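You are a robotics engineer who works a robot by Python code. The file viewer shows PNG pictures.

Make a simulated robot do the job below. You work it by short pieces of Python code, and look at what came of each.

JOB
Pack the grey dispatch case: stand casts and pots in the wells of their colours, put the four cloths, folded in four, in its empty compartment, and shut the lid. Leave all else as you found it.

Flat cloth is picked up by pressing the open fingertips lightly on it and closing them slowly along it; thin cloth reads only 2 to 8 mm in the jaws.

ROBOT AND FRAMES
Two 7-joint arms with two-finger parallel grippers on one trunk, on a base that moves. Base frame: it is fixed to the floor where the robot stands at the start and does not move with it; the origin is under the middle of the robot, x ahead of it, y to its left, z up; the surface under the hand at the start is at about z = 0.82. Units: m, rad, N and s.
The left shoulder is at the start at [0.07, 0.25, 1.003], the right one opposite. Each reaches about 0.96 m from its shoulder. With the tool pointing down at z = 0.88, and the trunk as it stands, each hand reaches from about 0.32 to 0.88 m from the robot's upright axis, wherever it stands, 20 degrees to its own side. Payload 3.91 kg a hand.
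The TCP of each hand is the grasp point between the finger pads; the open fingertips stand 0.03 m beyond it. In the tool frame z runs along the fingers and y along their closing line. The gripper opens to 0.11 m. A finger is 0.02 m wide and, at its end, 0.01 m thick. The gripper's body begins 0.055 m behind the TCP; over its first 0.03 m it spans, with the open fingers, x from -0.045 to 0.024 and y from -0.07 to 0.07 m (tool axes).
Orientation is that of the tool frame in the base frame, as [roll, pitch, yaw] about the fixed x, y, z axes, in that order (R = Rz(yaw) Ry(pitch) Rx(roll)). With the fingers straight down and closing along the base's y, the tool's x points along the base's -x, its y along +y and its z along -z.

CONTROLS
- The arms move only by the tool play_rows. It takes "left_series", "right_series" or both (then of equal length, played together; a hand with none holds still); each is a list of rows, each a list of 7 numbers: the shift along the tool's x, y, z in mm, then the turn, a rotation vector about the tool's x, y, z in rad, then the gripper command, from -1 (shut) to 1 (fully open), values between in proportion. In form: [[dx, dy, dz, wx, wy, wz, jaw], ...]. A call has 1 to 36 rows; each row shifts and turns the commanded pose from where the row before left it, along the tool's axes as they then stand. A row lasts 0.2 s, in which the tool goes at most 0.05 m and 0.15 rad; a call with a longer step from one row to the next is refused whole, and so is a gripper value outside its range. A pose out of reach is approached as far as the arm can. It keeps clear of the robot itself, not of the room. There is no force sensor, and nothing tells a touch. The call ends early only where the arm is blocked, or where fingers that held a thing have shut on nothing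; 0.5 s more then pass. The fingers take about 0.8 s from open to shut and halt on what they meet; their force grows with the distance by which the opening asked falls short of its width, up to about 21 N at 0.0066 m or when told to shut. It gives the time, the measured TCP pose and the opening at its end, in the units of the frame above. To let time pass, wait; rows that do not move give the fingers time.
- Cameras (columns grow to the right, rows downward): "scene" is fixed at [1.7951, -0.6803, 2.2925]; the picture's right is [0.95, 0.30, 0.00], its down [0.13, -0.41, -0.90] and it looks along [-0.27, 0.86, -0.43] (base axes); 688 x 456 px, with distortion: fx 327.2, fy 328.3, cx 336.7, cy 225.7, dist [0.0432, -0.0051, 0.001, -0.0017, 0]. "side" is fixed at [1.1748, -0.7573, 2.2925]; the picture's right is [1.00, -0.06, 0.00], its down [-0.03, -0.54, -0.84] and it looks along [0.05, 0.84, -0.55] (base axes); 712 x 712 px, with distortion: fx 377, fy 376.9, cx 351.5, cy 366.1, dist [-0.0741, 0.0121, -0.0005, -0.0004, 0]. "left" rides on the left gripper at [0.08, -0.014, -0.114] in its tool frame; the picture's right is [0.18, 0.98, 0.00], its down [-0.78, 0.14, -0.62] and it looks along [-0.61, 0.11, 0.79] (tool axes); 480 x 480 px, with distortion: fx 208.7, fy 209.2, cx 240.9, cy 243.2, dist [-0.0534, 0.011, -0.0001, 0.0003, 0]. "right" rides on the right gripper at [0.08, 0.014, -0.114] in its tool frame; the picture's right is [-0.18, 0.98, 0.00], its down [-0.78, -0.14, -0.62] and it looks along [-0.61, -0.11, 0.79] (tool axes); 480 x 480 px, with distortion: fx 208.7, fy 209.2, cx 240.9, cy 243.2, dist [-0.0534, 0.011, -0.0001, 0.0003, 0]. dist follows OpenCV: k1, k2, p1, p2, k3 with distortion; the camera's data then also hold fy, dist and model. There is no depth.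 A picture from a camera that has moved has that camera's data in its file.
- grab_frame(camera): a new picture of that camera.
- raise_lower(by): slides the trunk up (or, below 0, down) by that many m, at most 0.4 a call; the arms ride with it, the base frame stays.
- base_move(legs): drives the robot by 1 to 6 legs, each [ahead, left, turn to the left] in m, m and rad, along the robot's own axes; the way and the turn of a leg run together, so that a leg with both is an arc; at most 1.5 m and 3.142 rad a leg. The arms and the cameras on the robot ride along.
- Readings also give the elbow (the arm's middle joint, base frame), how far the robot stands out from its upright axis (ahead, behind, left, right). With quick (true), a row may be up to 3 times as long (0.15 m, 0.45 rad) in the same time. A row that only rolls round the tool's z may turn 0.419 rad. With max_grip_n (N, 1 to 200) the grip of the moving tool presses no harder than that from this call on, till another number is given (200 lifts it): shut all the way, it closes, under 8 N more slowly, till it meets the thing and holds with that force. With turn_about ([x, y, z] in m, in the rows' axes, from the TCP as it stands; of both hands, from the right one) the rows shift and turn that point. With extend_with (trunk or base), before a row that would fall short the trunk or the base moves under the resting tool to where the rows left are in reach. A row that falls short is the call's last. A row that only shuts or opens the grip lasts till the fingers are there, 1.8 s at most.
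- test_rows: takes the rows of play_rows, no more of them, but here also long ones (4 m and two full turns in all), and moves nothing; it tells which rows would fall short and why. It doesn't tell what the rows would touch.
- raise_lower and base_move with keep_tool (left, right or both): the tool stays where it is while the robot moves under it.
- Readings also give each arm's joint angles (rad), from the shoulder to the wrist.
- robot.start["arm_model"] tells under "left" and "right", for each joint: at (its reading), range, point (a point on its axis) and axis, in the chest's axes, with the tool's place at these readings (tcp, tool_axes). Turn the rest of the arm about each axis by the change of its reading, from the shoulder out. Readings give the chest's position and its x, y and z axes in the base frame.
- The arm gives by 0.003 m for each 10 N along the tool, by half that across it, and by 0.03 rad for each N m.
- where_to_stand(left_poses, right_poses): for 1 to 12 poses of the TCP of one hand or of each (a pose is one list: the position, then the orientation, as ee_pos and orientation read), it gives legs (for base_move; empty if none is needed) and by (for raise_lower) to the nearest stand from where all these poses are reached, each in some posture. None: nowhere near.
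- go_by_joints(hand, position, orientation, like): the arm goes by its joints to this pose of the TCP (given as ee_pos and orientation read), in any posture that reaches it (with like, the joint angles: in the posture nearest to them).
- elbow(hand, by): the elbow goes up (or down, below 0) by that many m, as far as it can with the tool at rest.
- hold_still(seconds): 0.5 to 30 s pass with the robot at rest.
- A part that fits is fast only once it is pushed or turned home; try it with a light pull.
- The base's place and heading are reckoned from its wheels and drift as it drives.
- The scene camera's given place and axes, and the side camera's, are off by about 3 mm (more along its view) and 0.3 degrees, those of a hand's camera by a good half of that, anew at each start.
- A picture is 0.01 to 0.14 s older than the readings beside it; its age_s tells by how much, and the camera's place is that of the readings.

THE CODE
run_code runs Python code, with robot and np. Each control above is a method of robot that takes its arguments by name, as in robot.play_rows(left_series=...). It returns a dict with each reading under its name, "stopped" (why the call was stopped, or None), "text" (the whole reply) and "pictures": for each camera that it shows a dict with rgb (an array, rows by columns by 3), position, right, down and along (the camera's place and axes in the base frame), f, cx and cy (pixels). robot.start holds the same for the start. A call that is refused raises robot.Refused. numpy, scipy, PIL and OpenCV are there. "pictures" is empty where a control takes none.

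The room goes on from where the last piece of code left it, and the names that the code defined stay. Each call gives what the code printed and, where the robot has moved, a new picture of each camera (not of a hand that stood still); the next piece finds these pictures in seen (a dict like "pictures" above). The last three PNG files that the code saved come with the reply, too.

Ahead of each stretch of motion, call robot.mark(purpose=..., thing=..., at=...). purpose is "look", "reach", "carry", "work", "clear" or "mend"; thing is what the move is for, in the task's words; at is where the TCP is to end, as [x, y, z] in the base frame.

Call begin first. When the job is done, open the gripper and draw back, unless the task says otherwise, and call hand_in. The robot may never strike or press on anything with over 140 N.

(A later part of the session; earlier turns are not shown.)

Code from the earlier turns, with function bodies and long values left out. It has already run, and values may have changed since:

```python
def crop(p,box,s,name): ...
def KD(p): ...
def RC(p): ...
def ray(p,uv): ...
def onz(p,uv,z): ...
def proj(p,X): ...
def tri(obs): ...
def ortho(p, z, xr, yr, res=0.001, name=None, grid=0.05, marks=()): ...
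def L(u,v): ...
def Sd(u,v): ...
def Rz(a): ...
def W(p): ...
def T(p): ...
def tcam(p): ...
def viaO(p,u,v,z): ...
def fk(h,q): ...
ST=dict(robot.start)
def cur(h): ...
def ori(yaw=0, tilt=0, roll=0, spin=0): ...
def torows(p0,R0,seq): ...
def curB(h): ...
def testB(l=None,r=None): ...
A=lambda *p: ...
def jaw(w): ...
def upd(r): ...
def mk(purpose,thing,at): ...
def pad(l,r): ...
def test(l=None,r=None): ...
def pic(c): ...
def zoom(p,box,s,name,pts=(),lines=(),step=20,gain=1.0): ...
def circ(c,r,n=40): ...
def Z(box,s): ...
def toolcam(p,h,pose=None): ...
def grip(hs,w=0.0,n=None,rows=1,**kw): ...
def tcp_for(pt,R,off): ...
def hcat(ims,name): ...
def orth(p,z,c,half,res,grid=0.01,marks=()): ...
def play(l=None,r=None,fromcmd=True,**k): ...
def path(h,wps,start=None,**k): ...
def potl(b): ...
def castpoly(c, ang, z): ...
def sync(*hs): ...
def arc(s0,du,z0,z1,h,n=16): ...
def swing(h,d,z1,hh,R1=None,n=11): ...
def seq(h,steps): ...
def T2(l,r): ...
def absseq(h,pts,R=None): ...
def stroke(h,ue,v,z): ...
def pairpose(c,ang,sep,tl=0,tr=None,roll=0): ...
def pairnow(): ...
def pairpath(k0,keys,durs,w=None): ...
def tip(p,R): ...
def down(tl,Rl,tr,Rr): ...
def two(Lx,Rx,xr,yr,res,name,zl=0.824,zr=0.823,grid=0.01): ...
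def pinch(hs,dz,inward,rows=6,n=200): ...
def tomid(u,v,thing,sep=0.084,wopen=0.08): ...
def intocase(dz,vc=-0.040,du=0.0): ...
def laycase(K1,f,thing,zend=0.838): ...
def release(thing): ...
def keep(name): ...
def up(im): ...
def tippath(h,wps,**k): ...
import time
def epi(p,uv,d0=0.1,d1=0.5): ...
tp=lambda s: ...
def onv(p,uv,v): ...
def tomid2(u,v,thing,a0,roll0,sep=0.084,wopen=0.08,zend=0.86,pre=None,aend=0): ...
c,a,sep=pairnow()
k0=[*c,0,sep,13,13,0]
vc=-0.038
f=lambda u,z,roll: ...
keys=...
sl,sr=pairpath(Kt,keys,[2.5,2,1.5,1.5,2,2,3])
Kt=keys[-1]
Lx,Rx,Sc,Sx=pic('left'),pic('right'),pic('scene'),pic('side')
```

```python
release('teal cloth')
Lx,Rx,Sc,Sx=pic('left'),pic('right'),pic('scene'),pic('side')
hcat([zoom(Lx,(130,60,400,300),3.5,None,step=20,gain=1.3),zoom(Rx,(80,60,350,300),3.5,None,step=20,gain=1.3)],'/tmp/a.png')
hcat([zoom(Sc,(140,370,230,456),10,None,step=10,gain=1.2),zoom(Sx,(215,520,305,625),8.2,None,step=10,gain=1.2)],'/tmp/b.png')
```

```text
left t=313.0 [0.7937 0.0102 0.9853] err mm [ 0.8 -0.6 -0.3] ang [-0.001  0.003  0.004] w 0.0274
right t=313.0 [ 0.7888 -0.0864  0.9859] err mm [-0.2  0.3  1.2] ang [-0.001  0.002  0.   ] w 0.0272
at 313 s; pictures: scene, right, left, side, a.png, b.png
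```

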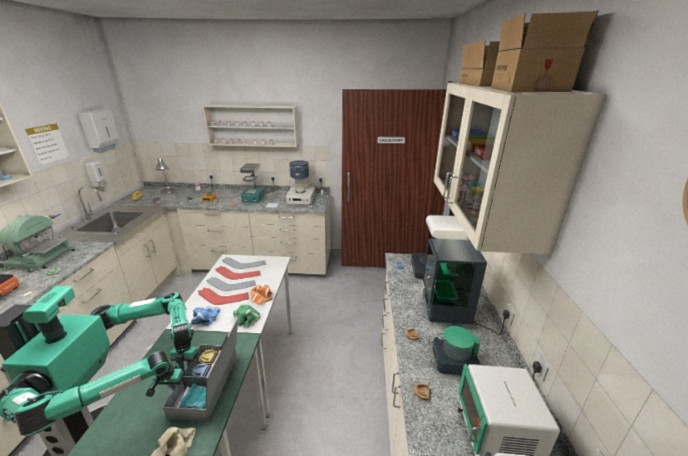

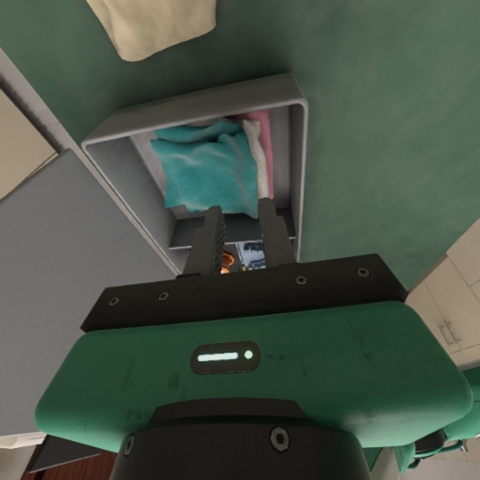

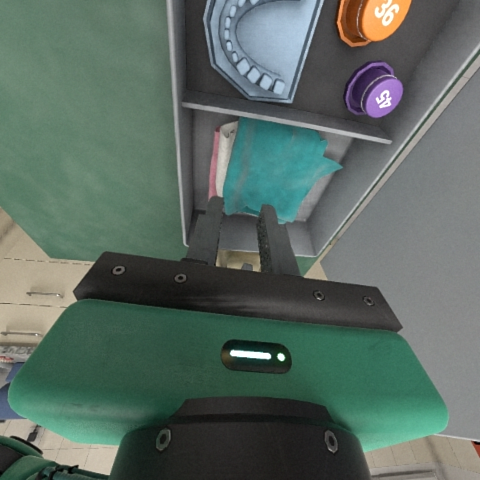

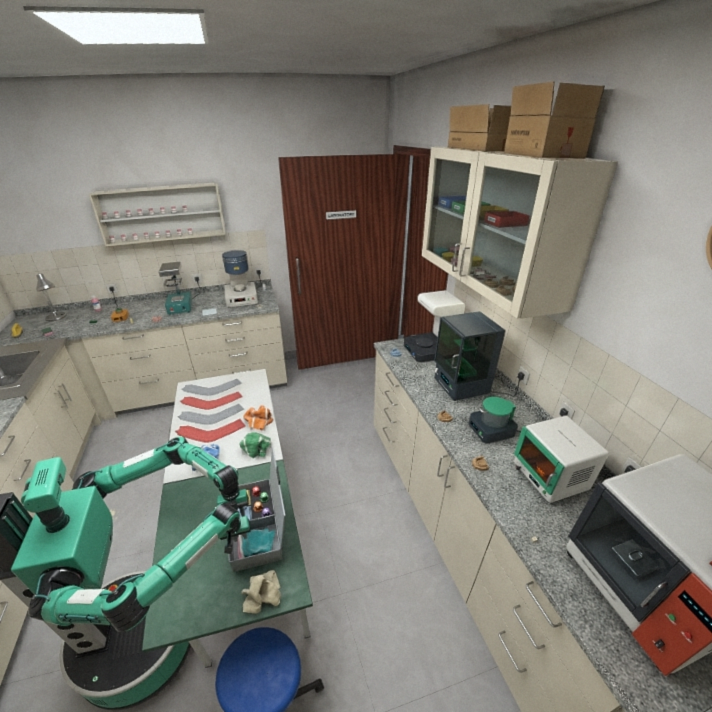

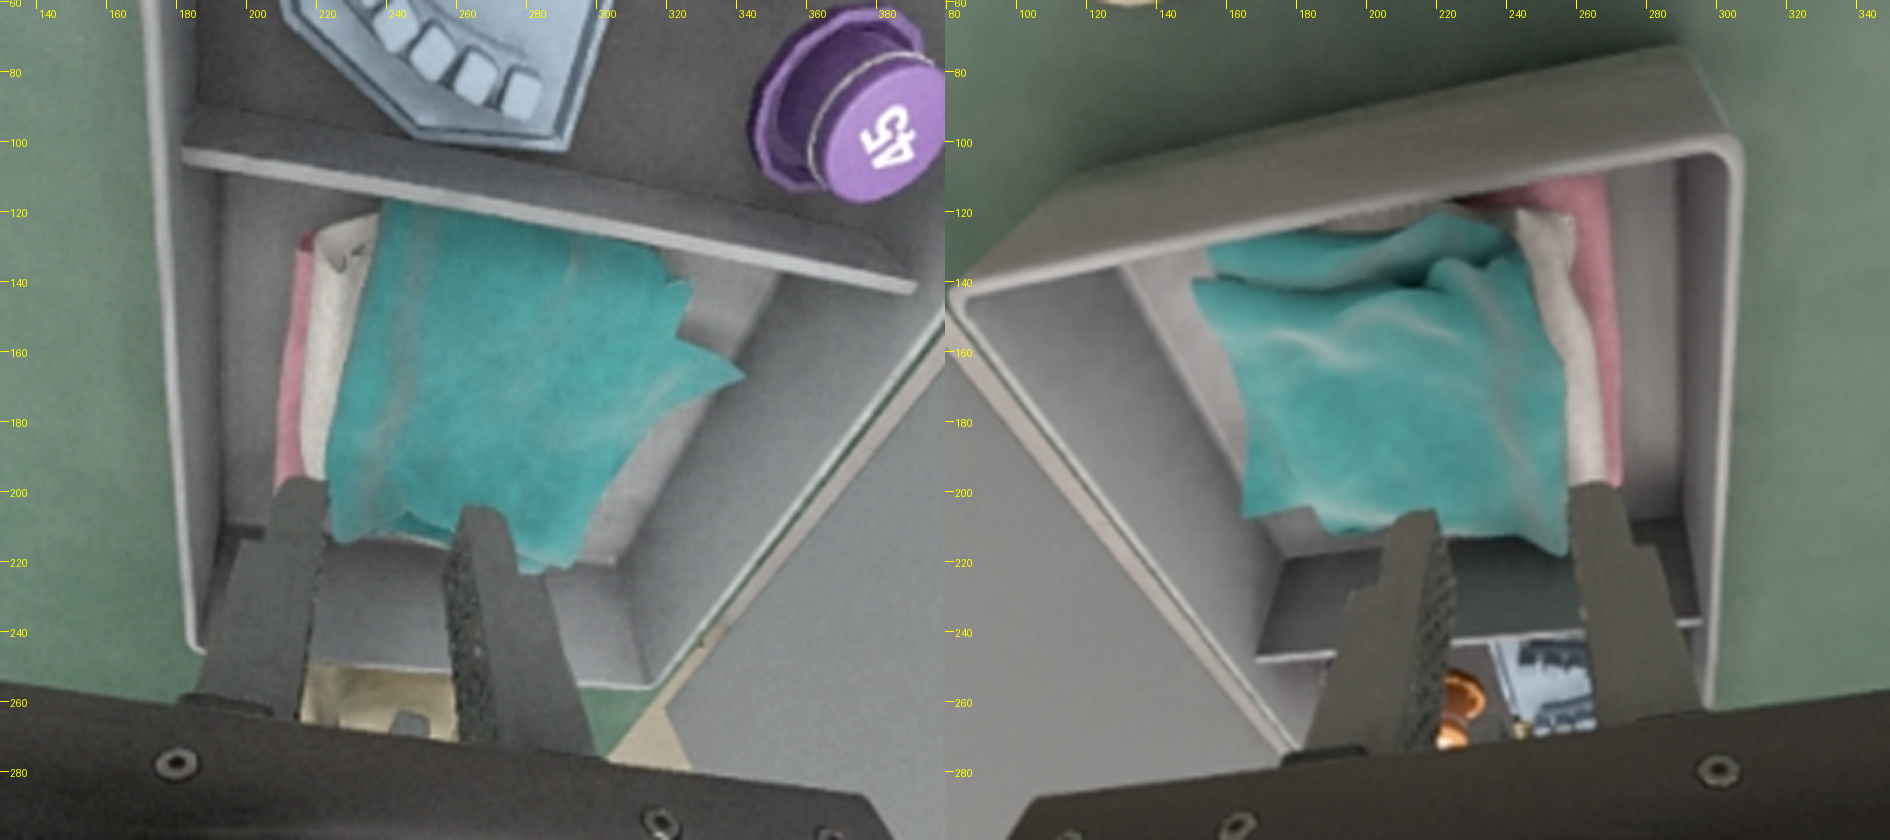

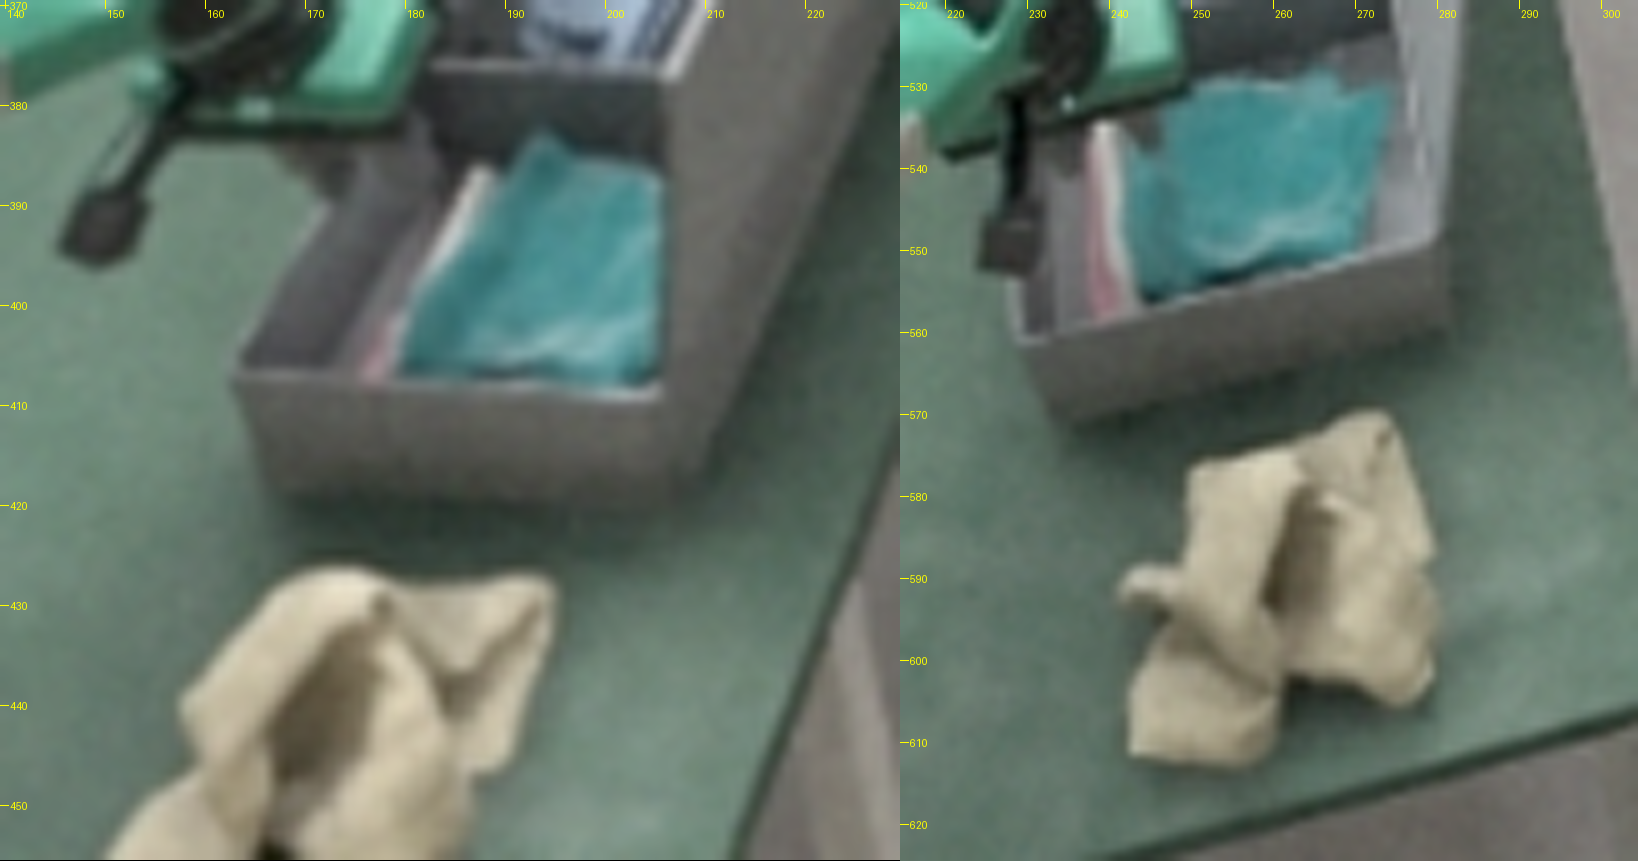

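```python
print('teal crease L',tri([(Rx,(256,218)),(Sc,(194,383))]),'R',tri([(Lx,(228,214)),(Rx,(243,131))]))
RxA=Rx
sync('left','right')
sr=path('right',[([0.785,-0.15,1.02],ori(95,10)),([0.79,-0.215,1.01],ori(100,5),0.035)],v=0.035)
mk('reach','beige cloth',[0.79,-0.215,1.01])
play(None,sr)
Rx,Sc,Sx=pic('right'),pic('scene'),pic('side')
hcat([zoom(Rx,(120,40,340,260),4.4,None,step=20,gain=1.0),zoom(Sx,(232,560,292,622),15,None,step=10,gain=1.0)],'/tmp/a.png')
```

```text
teal crease L (array([0.78918265, 0.03913058, 0.85058636]), [array([1. , 2.9]), array([-0.,  1.])]) R (array([ 0.79259548, -0.09734995,  0.85448166]), [array([-3.1, -0.5]), array([-4.3,  1. ])])
right t=314.9 [ 0.7895 -0.2159  1.0091] err mm [-0.5 -0.9 -0.9] ang [ 0.002 -0.001  0.004] w 0.0362
at 315 s; pictures: scene, right, side, a.png
```

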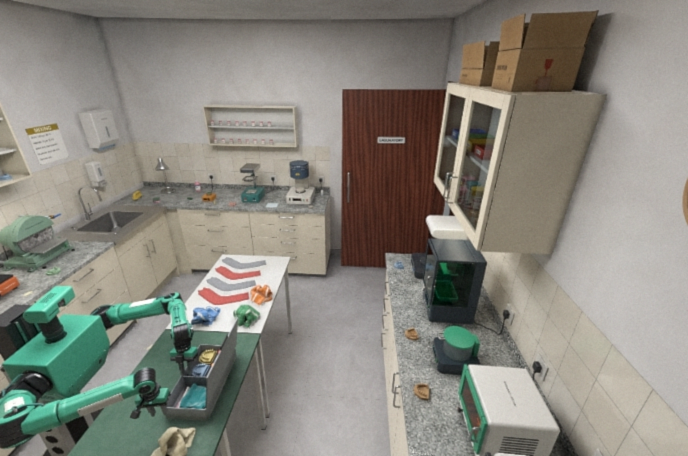

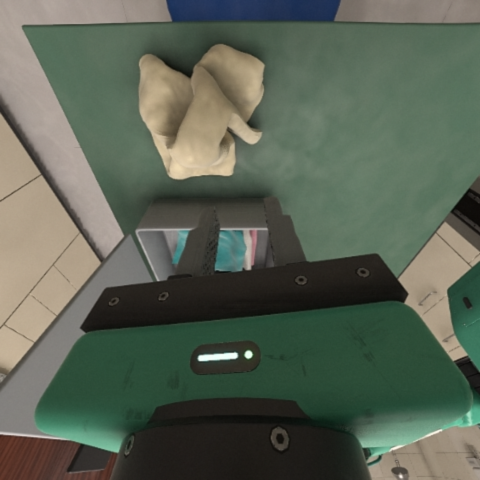

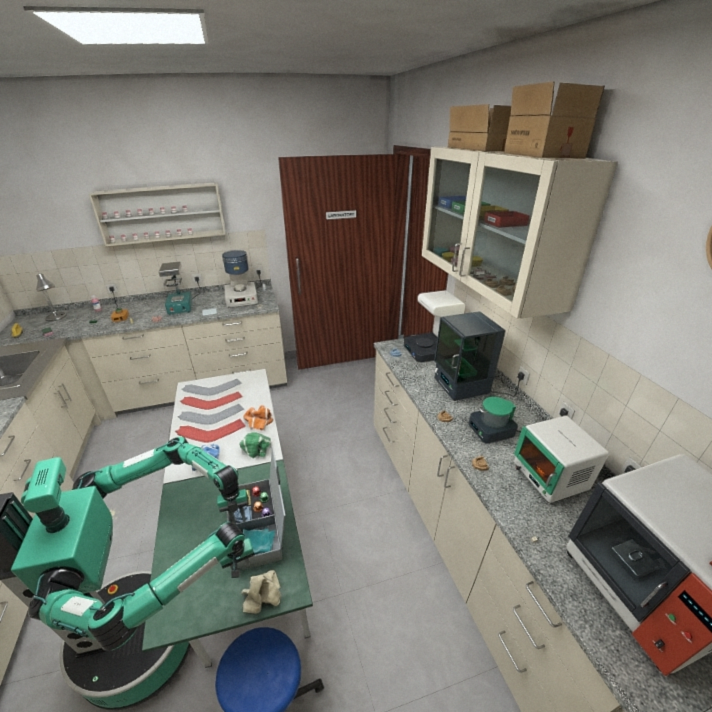

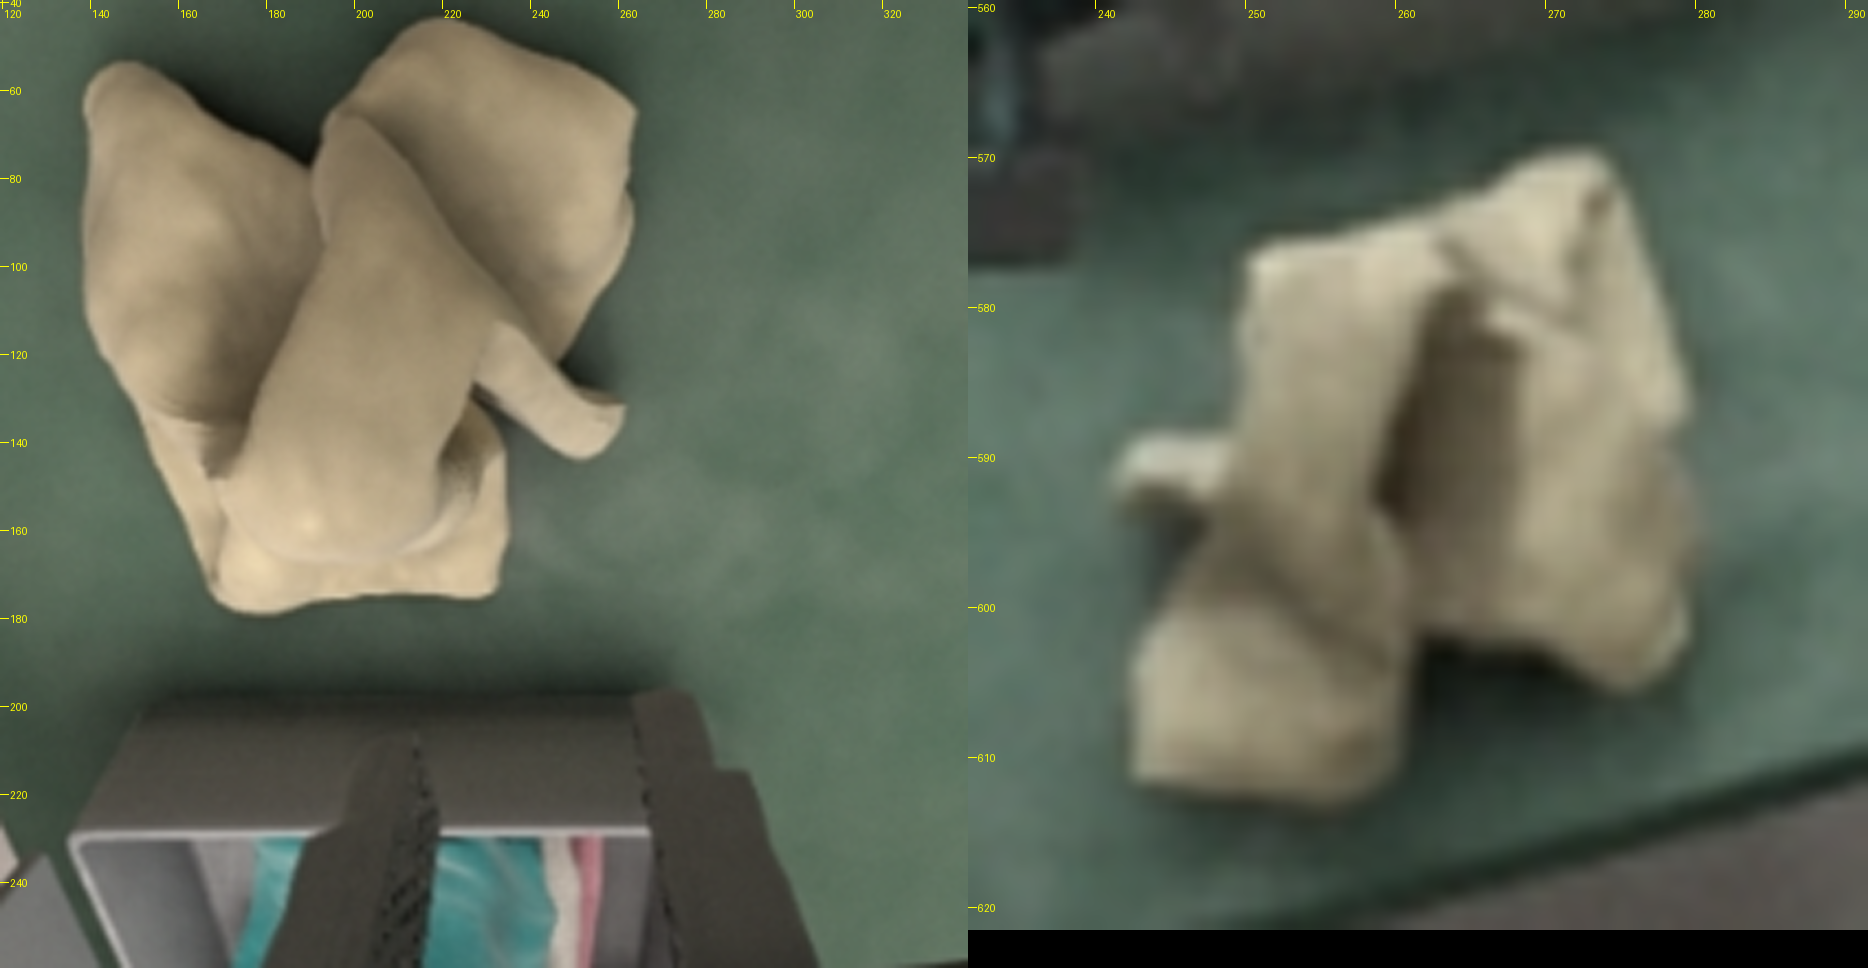

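```python
print('tip',tri([(Rx,(261,132)),(Sx,(241.5,593))]))
print('end',tri([(Rx,(252,143)),(Sx,(243.5,588.5))]))
print('root',tri([(Rx,(231,118)),(Sx,(249.5,591))]))
print('tip',tri([(Rx,(255,137)),(Sx,(243,590.5)),(Sc,(158.5,440))]))
for z in (0.83,0.85,0.87): print(z,[onz(Rx,q,z).round(3) for q in [(261,131),(252,143),(233,113),(227,126)]])
RxB=Rx
hcat([zoom(Rx,(200,95,280,165),12,None,step=10,gain=1.0),zoom(Sc,(145,420,200,456),16,None,step=10,gain=1.0)],'/tmp/a.png')
```

```text
tip (array([ 0.7641632 , -0.22965235,  0.82438492]), [array([-2.6,  0.3]), array([-0.9,  0.3])])
end (array([ 0.77442839, -0.21712062,  0.82895134]), [array([-1.7,  0.5]), array([-0.6,  0.3])])
root (array([ 0.80030513, -0.25430276,  0.86888608]), [array([-2.4,  1.3]), array([-0.7,  0.5])])
tip (array([ 0.7735107 , -0.23443642,  0.85488027]), [array([-2.4, -1.7]), array([-1.2, -0.5]), array([0.3, 0.3])])
0.83 [array([ 0.761, -0.233,  0.83 ]), array([ 0.772, -0.218,  0.83 ]), array([ 0.796, -0.253,  0.83 ]), array([ 0.804, -0.239,  0.83 ])]
0.85 [array([ 0.764, -0.238,  0.85 ]), array([ 0.774, -0.224,  0.85 ]), array([ 0.796, -0.257,  0.85 ]), array([ 0.803, -0.243,  0.85 ])]
0.87 [array([ 0.766, -0.243,  0.87 ]), array([ 0.775, -0.231,  0.87 ]), array([ 0.796, -0.26 ,  0.87 ]), array([ 0.802, -0.248,  0.87 ])]
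at 315 s; pictures: a.png
```

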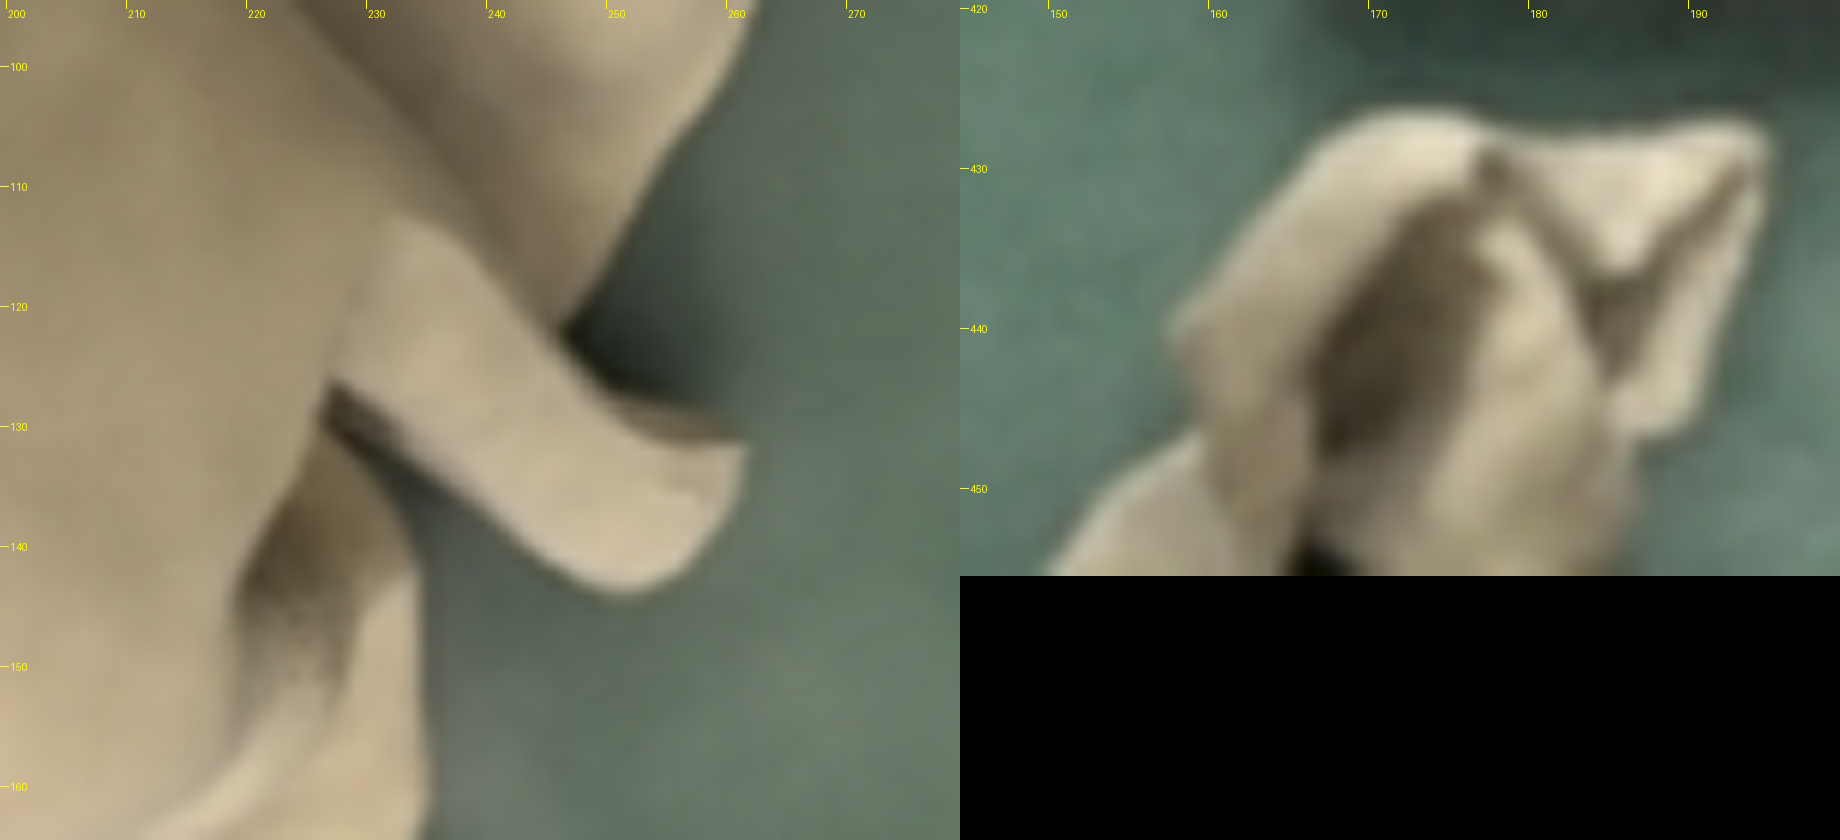

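```python
R_=ori(143,-10)
sr=tippath('right',[([0.771,-0.228,0.90],R_,0.04)],v=0.03)
mk('reach','beige cloth',sr[-1][0])
play(None,sr)
Rx=pic('right')
zoom(Rx,(140,80,340,280),5,'/tmp/a.png',step=10,lines=[epi(RxB,q,0.22,0.34) for q in [(262,131.5),(227,126)]],pts=[onz(RxB,(262,131.5),z) for z in (0.83,0.84,0.85,0.86,0.87)])
```

```text
right t=317.1 [ 0.7664 -0.2253  0.9284] err mm [-0.4 -0.4 -1.1] ang [ 0.004 -0.004  0.002] w 0.0392
at 317 s; pictures: scene, right, side, a.png
```

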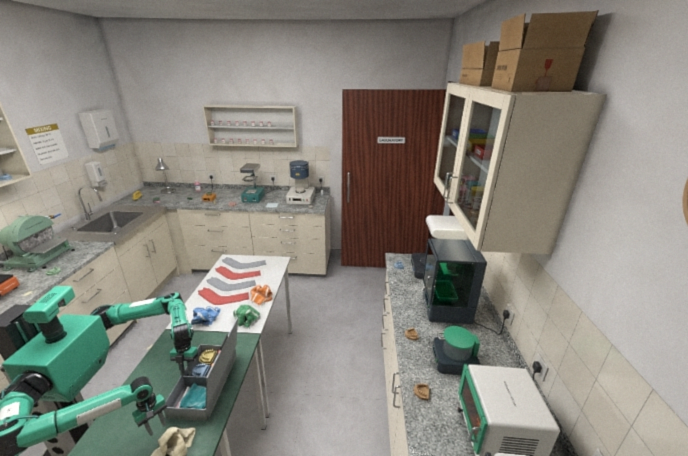

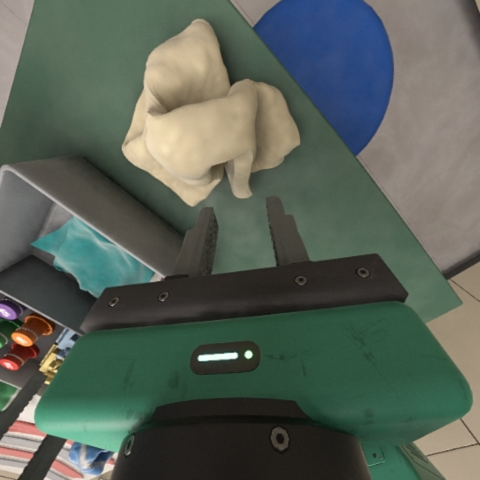

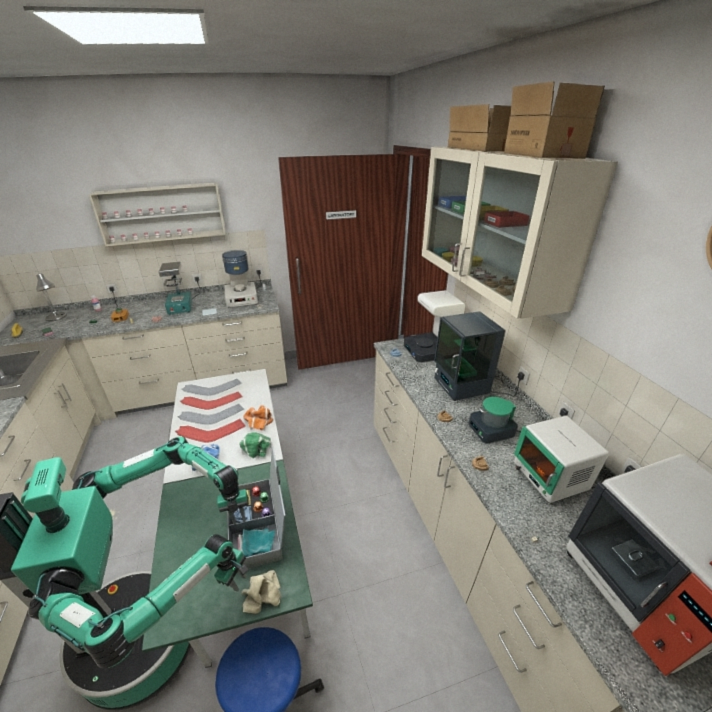

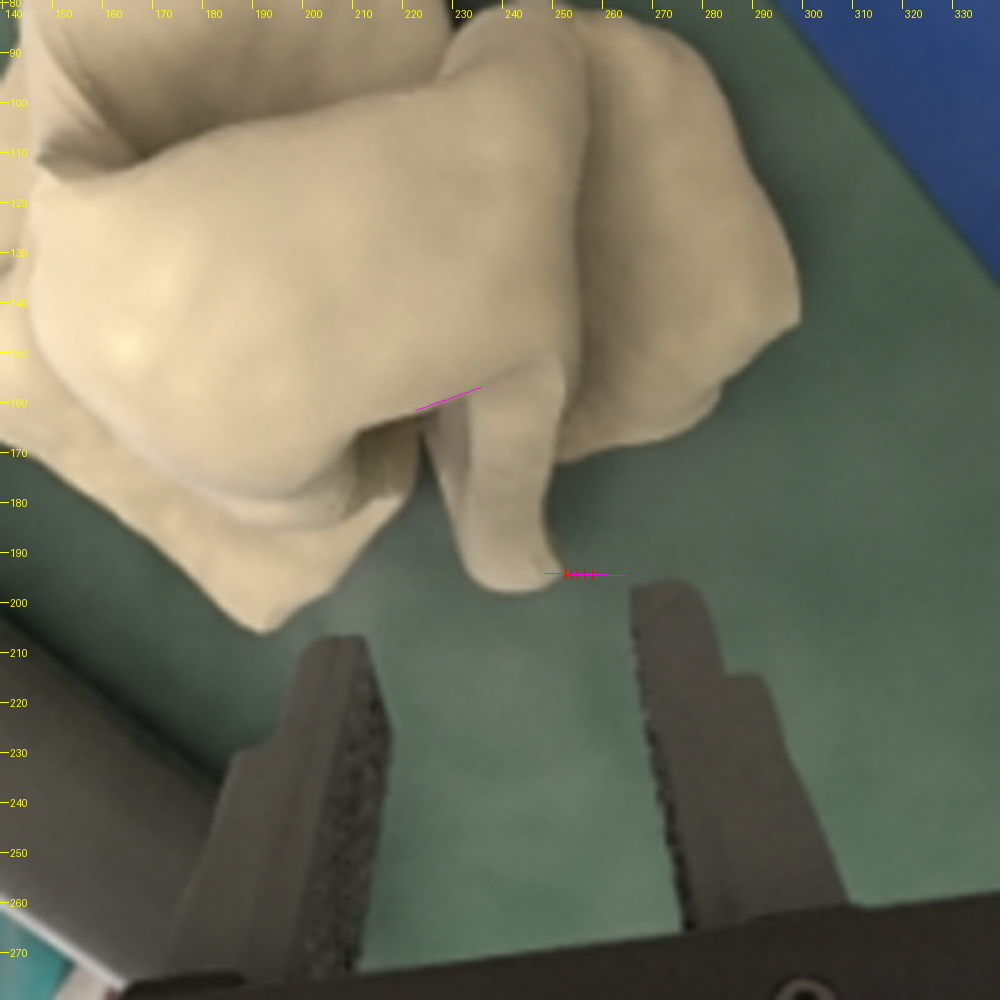

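```python
print(onz(Rx,(241,185),0.84),onz(Rx,(241,185),0.83))
c_=onz(Rx,(240,186),0.838)
sr=tippath('right',[([c_[0],c_[1],0.845],R_,0.036),([c_[0],c_[1],0.8245],R_,0.036,0.01)],v=0.025)
mk('reach','beige cloth',sr[-1][0])
play(None,sr)
grip(['right'],0.0,200)
```

```text
[ 0.7773435  -0.23261514  0.84      ] [ 0.77608175 -0.23075225  0.83      ]
right t=319.0 [ 0.7731 -0.2274  0.8532] err mm [ 0.1  0.2 -0.8] ang [ 0.005 -0.003 -0.   ] w 0.0362
grip [('right', 0.0032, array([ 0.773 , -0.2276,  0.8541]))] None t 319.8
at 320 s; pictures: scene, right, side
```

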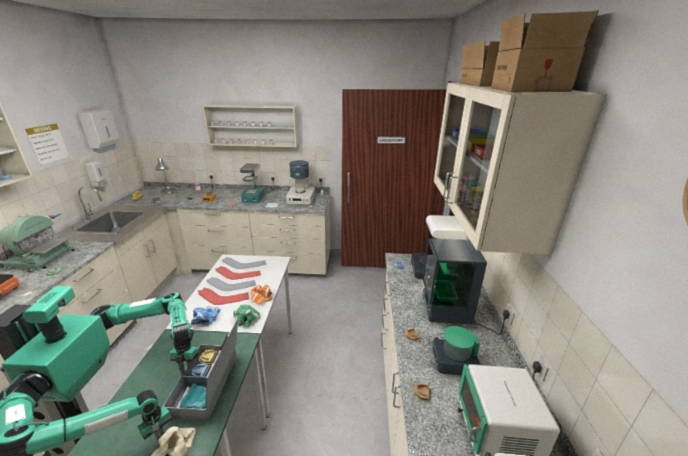

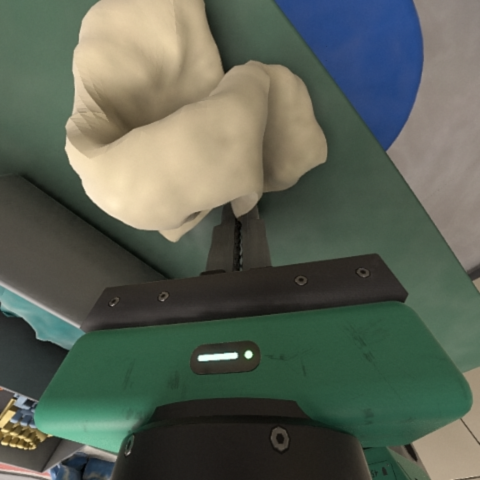

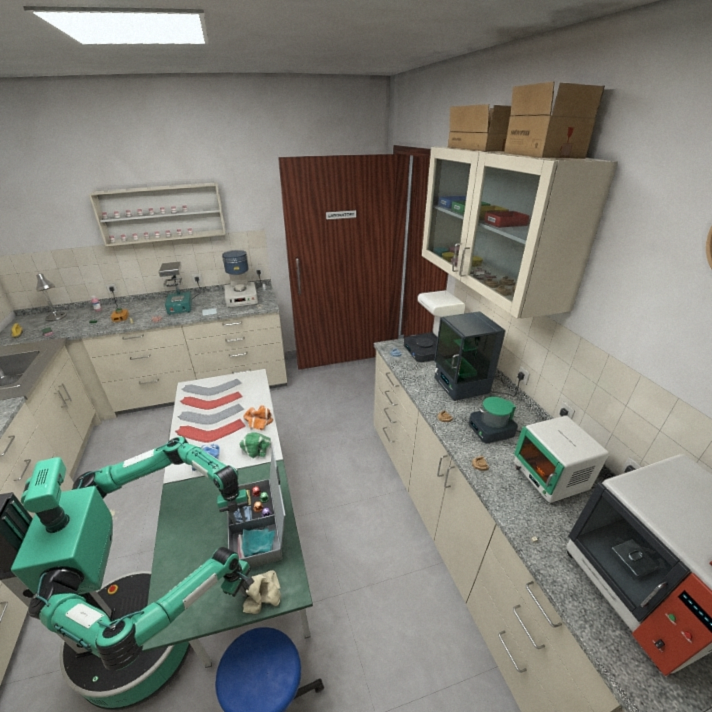

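```python
sr=tippath('right',[([0.79,-0.24,0.93],ori(143,-10)),([0.77,-0.24,1.08],ori(143,-6)),([0.68,-0.19,1.18],ori(143,0)),([0.575,-0.04,1.215],ori(143,0))],durs=[4.5,4,4,6])
sl=path('left',[([0.74,0.08,1.04],ori(-90,22)),([0.60,0.17,1.075],ori(-90,50),0.045),([0.575,0.18,1.07],ori(-90,62),0.045)],durs=[5,7,5],n=len(sr))
print(len(sl),len(sr),test(sl,sr))
mk('carry','beige cloth: hang it up to find a corner',sr[-1][0])
play(sl,sr)
time.sleep(1.0)
Lx,Rx,Sc,Sx=pic('left'),pic('right'),pic('scene'),pic('side')
hcat([zoom(Lx,(140,90,340,290),4.8,None,step=10,gain=1.2),zoom(Rx,(140,90,340,290),4.8,None,step=10,gain=1.0)],'/tmp/a.png')
hcat([zoom(Sc,(85,320,175,410),10,None,step=10,gain=1.0),zoom(Sx,(125,480,215,570),10,None,step=10,gain=1.0)],'/tmp/b.png')
print(ST['left_joint angles'],ST['right_joint angles'])
```

```text
19 19 every row is in reach
left t=324.8 [0.5744 0.1812 1.0701] err mm [-0.6  1.2  0.1] ang [ 0.003 -0.    -0.008] w 0.0435
right t=324.8 [ 0.5728 -0.0403  1.2441] err mm [-2.2 -0.3 -0.9] ang [ 0.002 -0.004 -0.001] w 0.0032
[1.464, 0.988, -0.976, 2.046, 2.255, -1.075, -0.503] [2.573, 0.405, -1.84, 1.431, -0.691, 1.852, 1.681]
at 327 s; pictures: scene, right, left, side, a.png, b.png
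```

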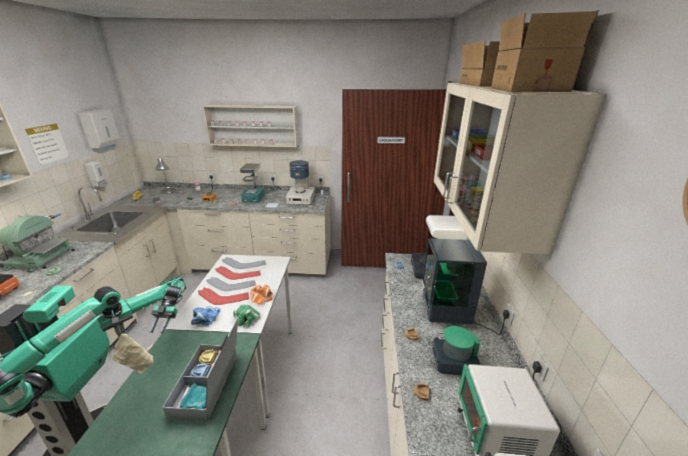

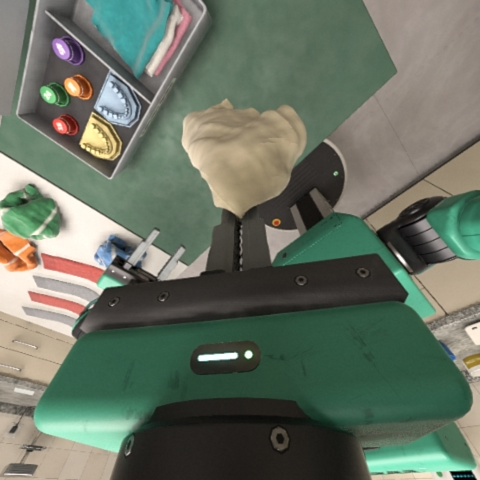

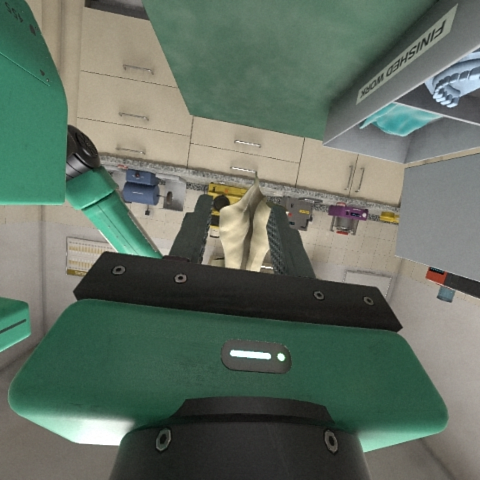

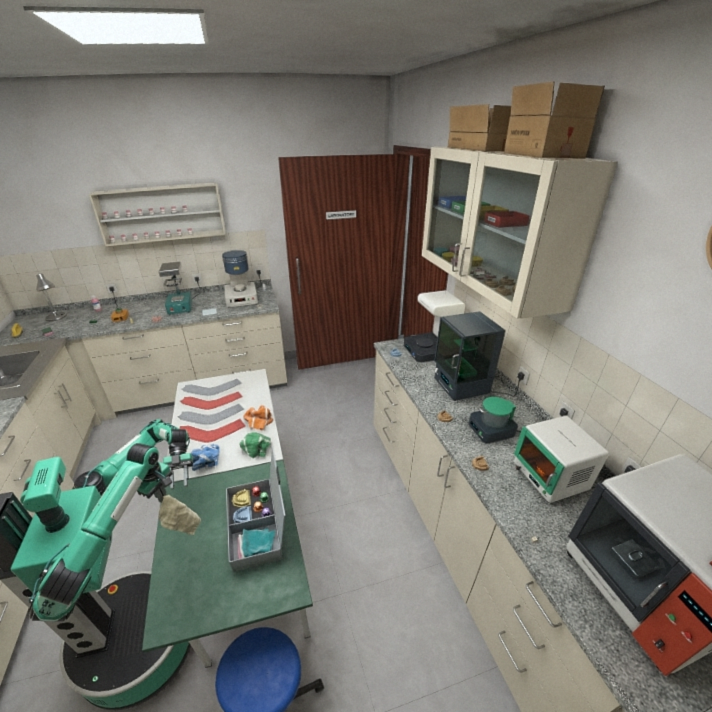

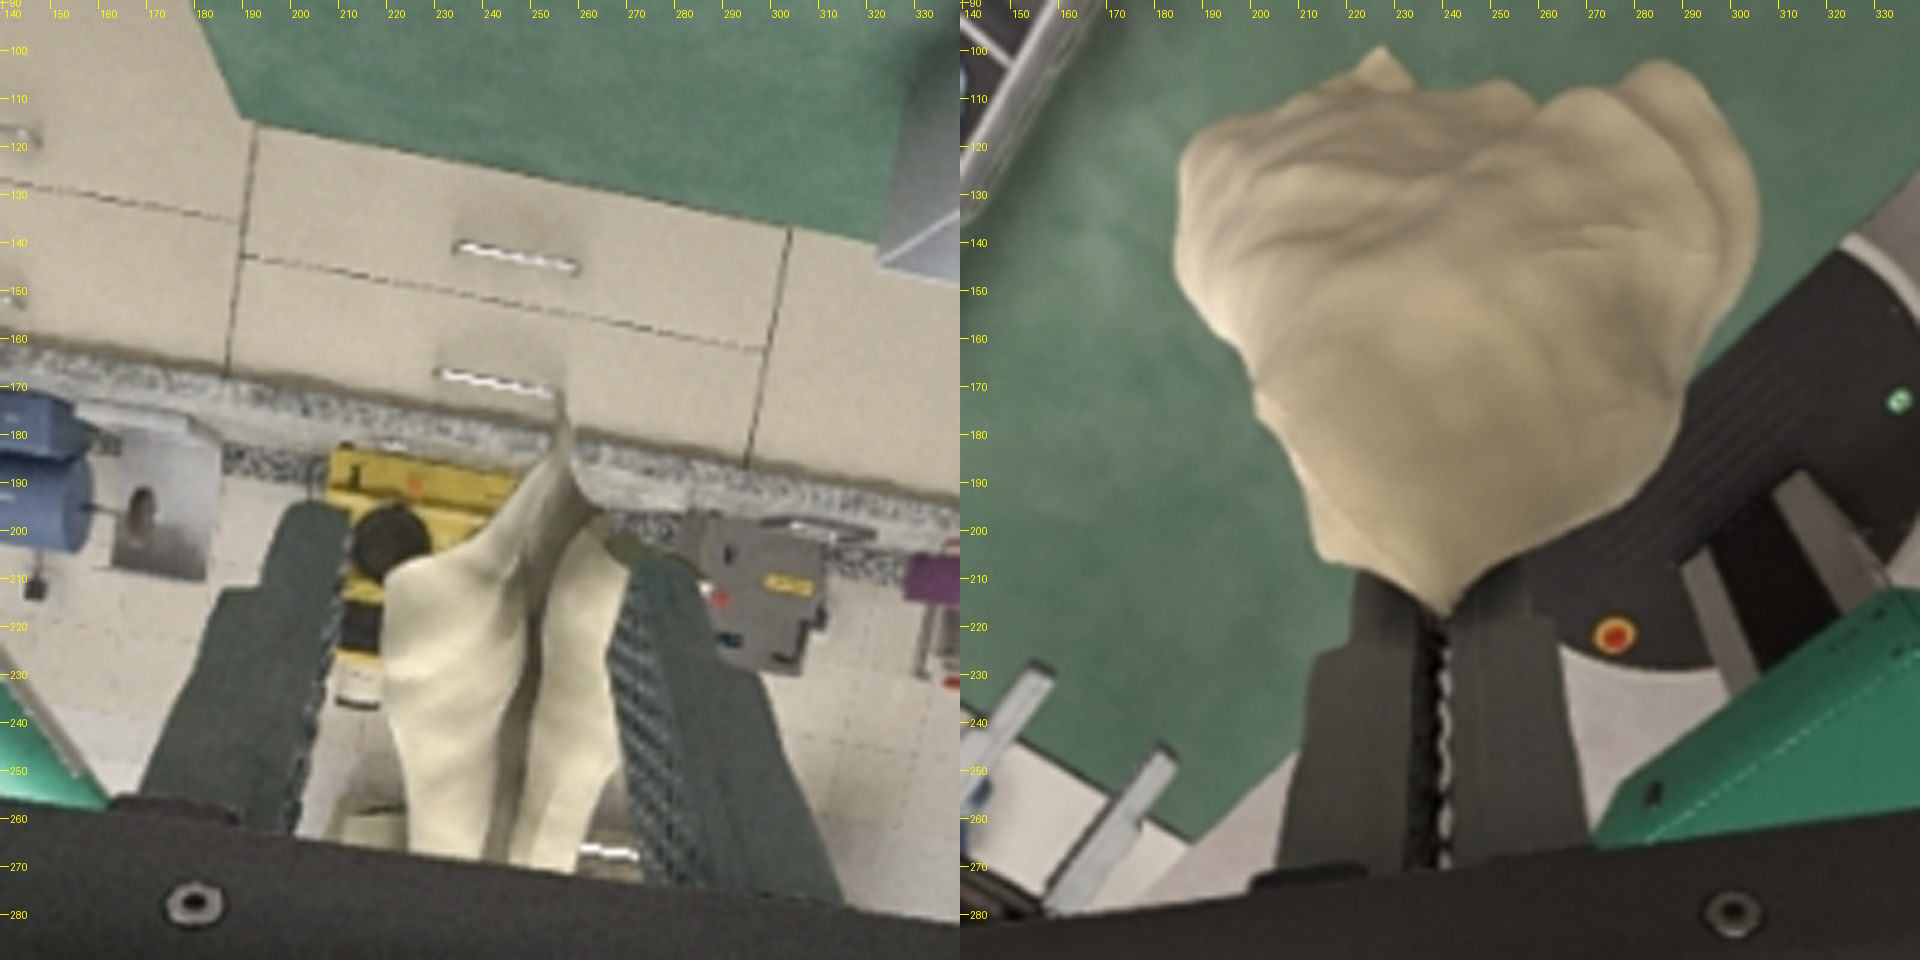

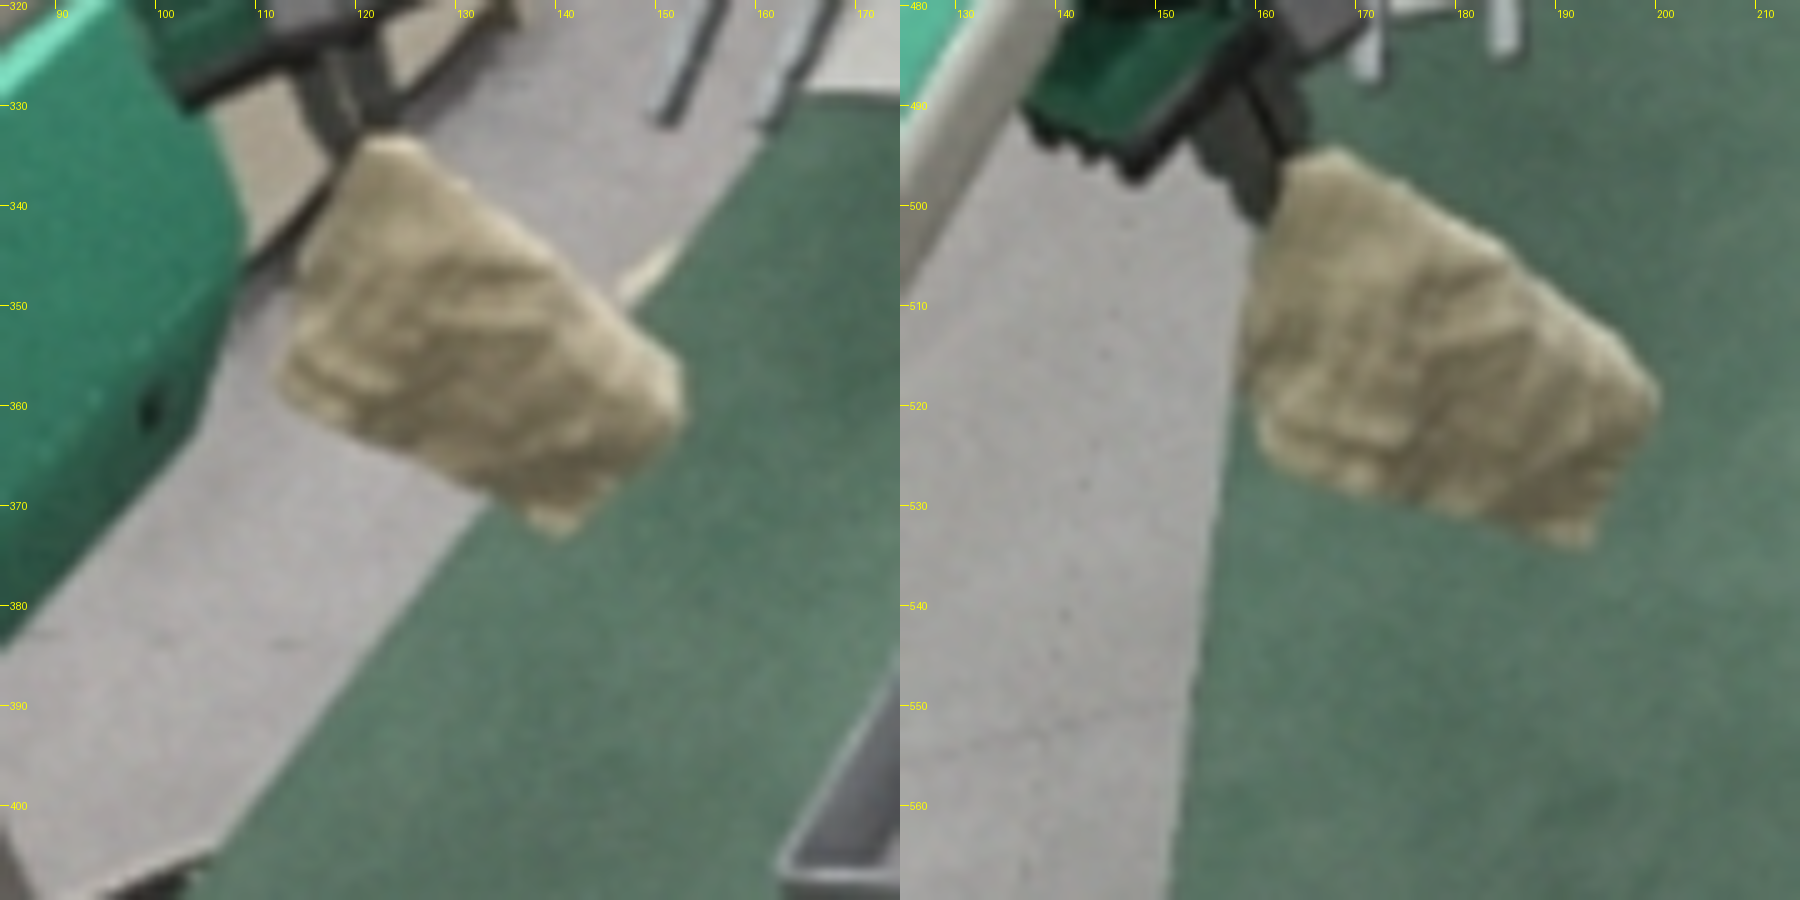

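```python
print('low',tri([(Rx,(227,99)),(Sc,(140.5,373)),(Sx,(193.5,534))]))
X=tri([(Rx,(227,99)),(Sc,(140.5,373)),(Sx,(193.5,534))])[0]; print(proj(Lx,X))
print('far',tri([(Rx,(186,120)),(Sc,(153,361)),(Sx,(200.5,519))]))
print('near',tri([(Rx,(290,103)),(Sc,(112,358)),(Sx,(160.5,524))]))
for q in [(256,170),(287,212),(220,210)]:
    print(q,[(onv(Lx,q,v).round(3),proj(Rx,onv(Lx,q,v)).round(),proj(Sc,onv(Lx,q,v)).round()) for v in (0.04,0.0,-0.04,-0.08)])
zoom(Lx,(205,160,305,280),9,'/tmp/a.png',step=10,gain=1.0)
LxA=Lx
```

```text
low (array([ 0.63472145, -0.07546253,  1.04306685]), [array([-2.7, -1.6]), array([-0.5,  1.6]), array([-1.2, -1.3])])
[263.79382216 206.76993239]
far (array([ 0.65986262, -0.02174117,  1.05333153]), [array([-4.2, -1.1]), array([-0.8,  2.3]), array([-1.4, -1.7])])
near (array([ 0.58160241, -0.11905648,  1.18707226]), [array([17.3, 11.9]), array([0.3, 0.3]), array([ 4.3, -1.5])])
(256, 170) [(array([0.595, 0.04 , 1.001]), array([200., 173.]), array([149., 360.])), (array([0.6  , 0.   , 0.994]), array([213., 152.]), array([145., 368.])), (array([ 0.605, -0.04 ,  0.987]), array([227., 130.]), array([142., 376.])), (array([ 0.609, -0.08 ,  0.979]), array([241., 106.]), array([137., 385.]))]
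(287, 212) [(array([0.646, 0.04 , 1.048]), array([167., 161.]), array([157., 353.])), (array([0.658, 0.   , 1.047]), array([175., 133.]), array([155., 360.])), (array([ 0.67 , -0.04 ,  1.046]), array([184., 100.]), array([152., 368.])), (array([ 0.682, -0.08 ,  1.045]), array([195.,  62.]), array([150., 376.]))]
(220, 210) [(array([0.557, 0.04 , 1.059]), array([214., 202.]), array([139., 351.])), (array([0.556, 0.   , 1.06 ]), array([231., 185.]), array([133., 357.])), (array([ 0.555, -0.04 ,  1.061]), array([250., 166.]), array([127., 364.])), (array([ 0.555, -0.08 ,  1.062]), array([272., 144.]), array([121., 372.]))]
at 327 s; pictures: a.png
```

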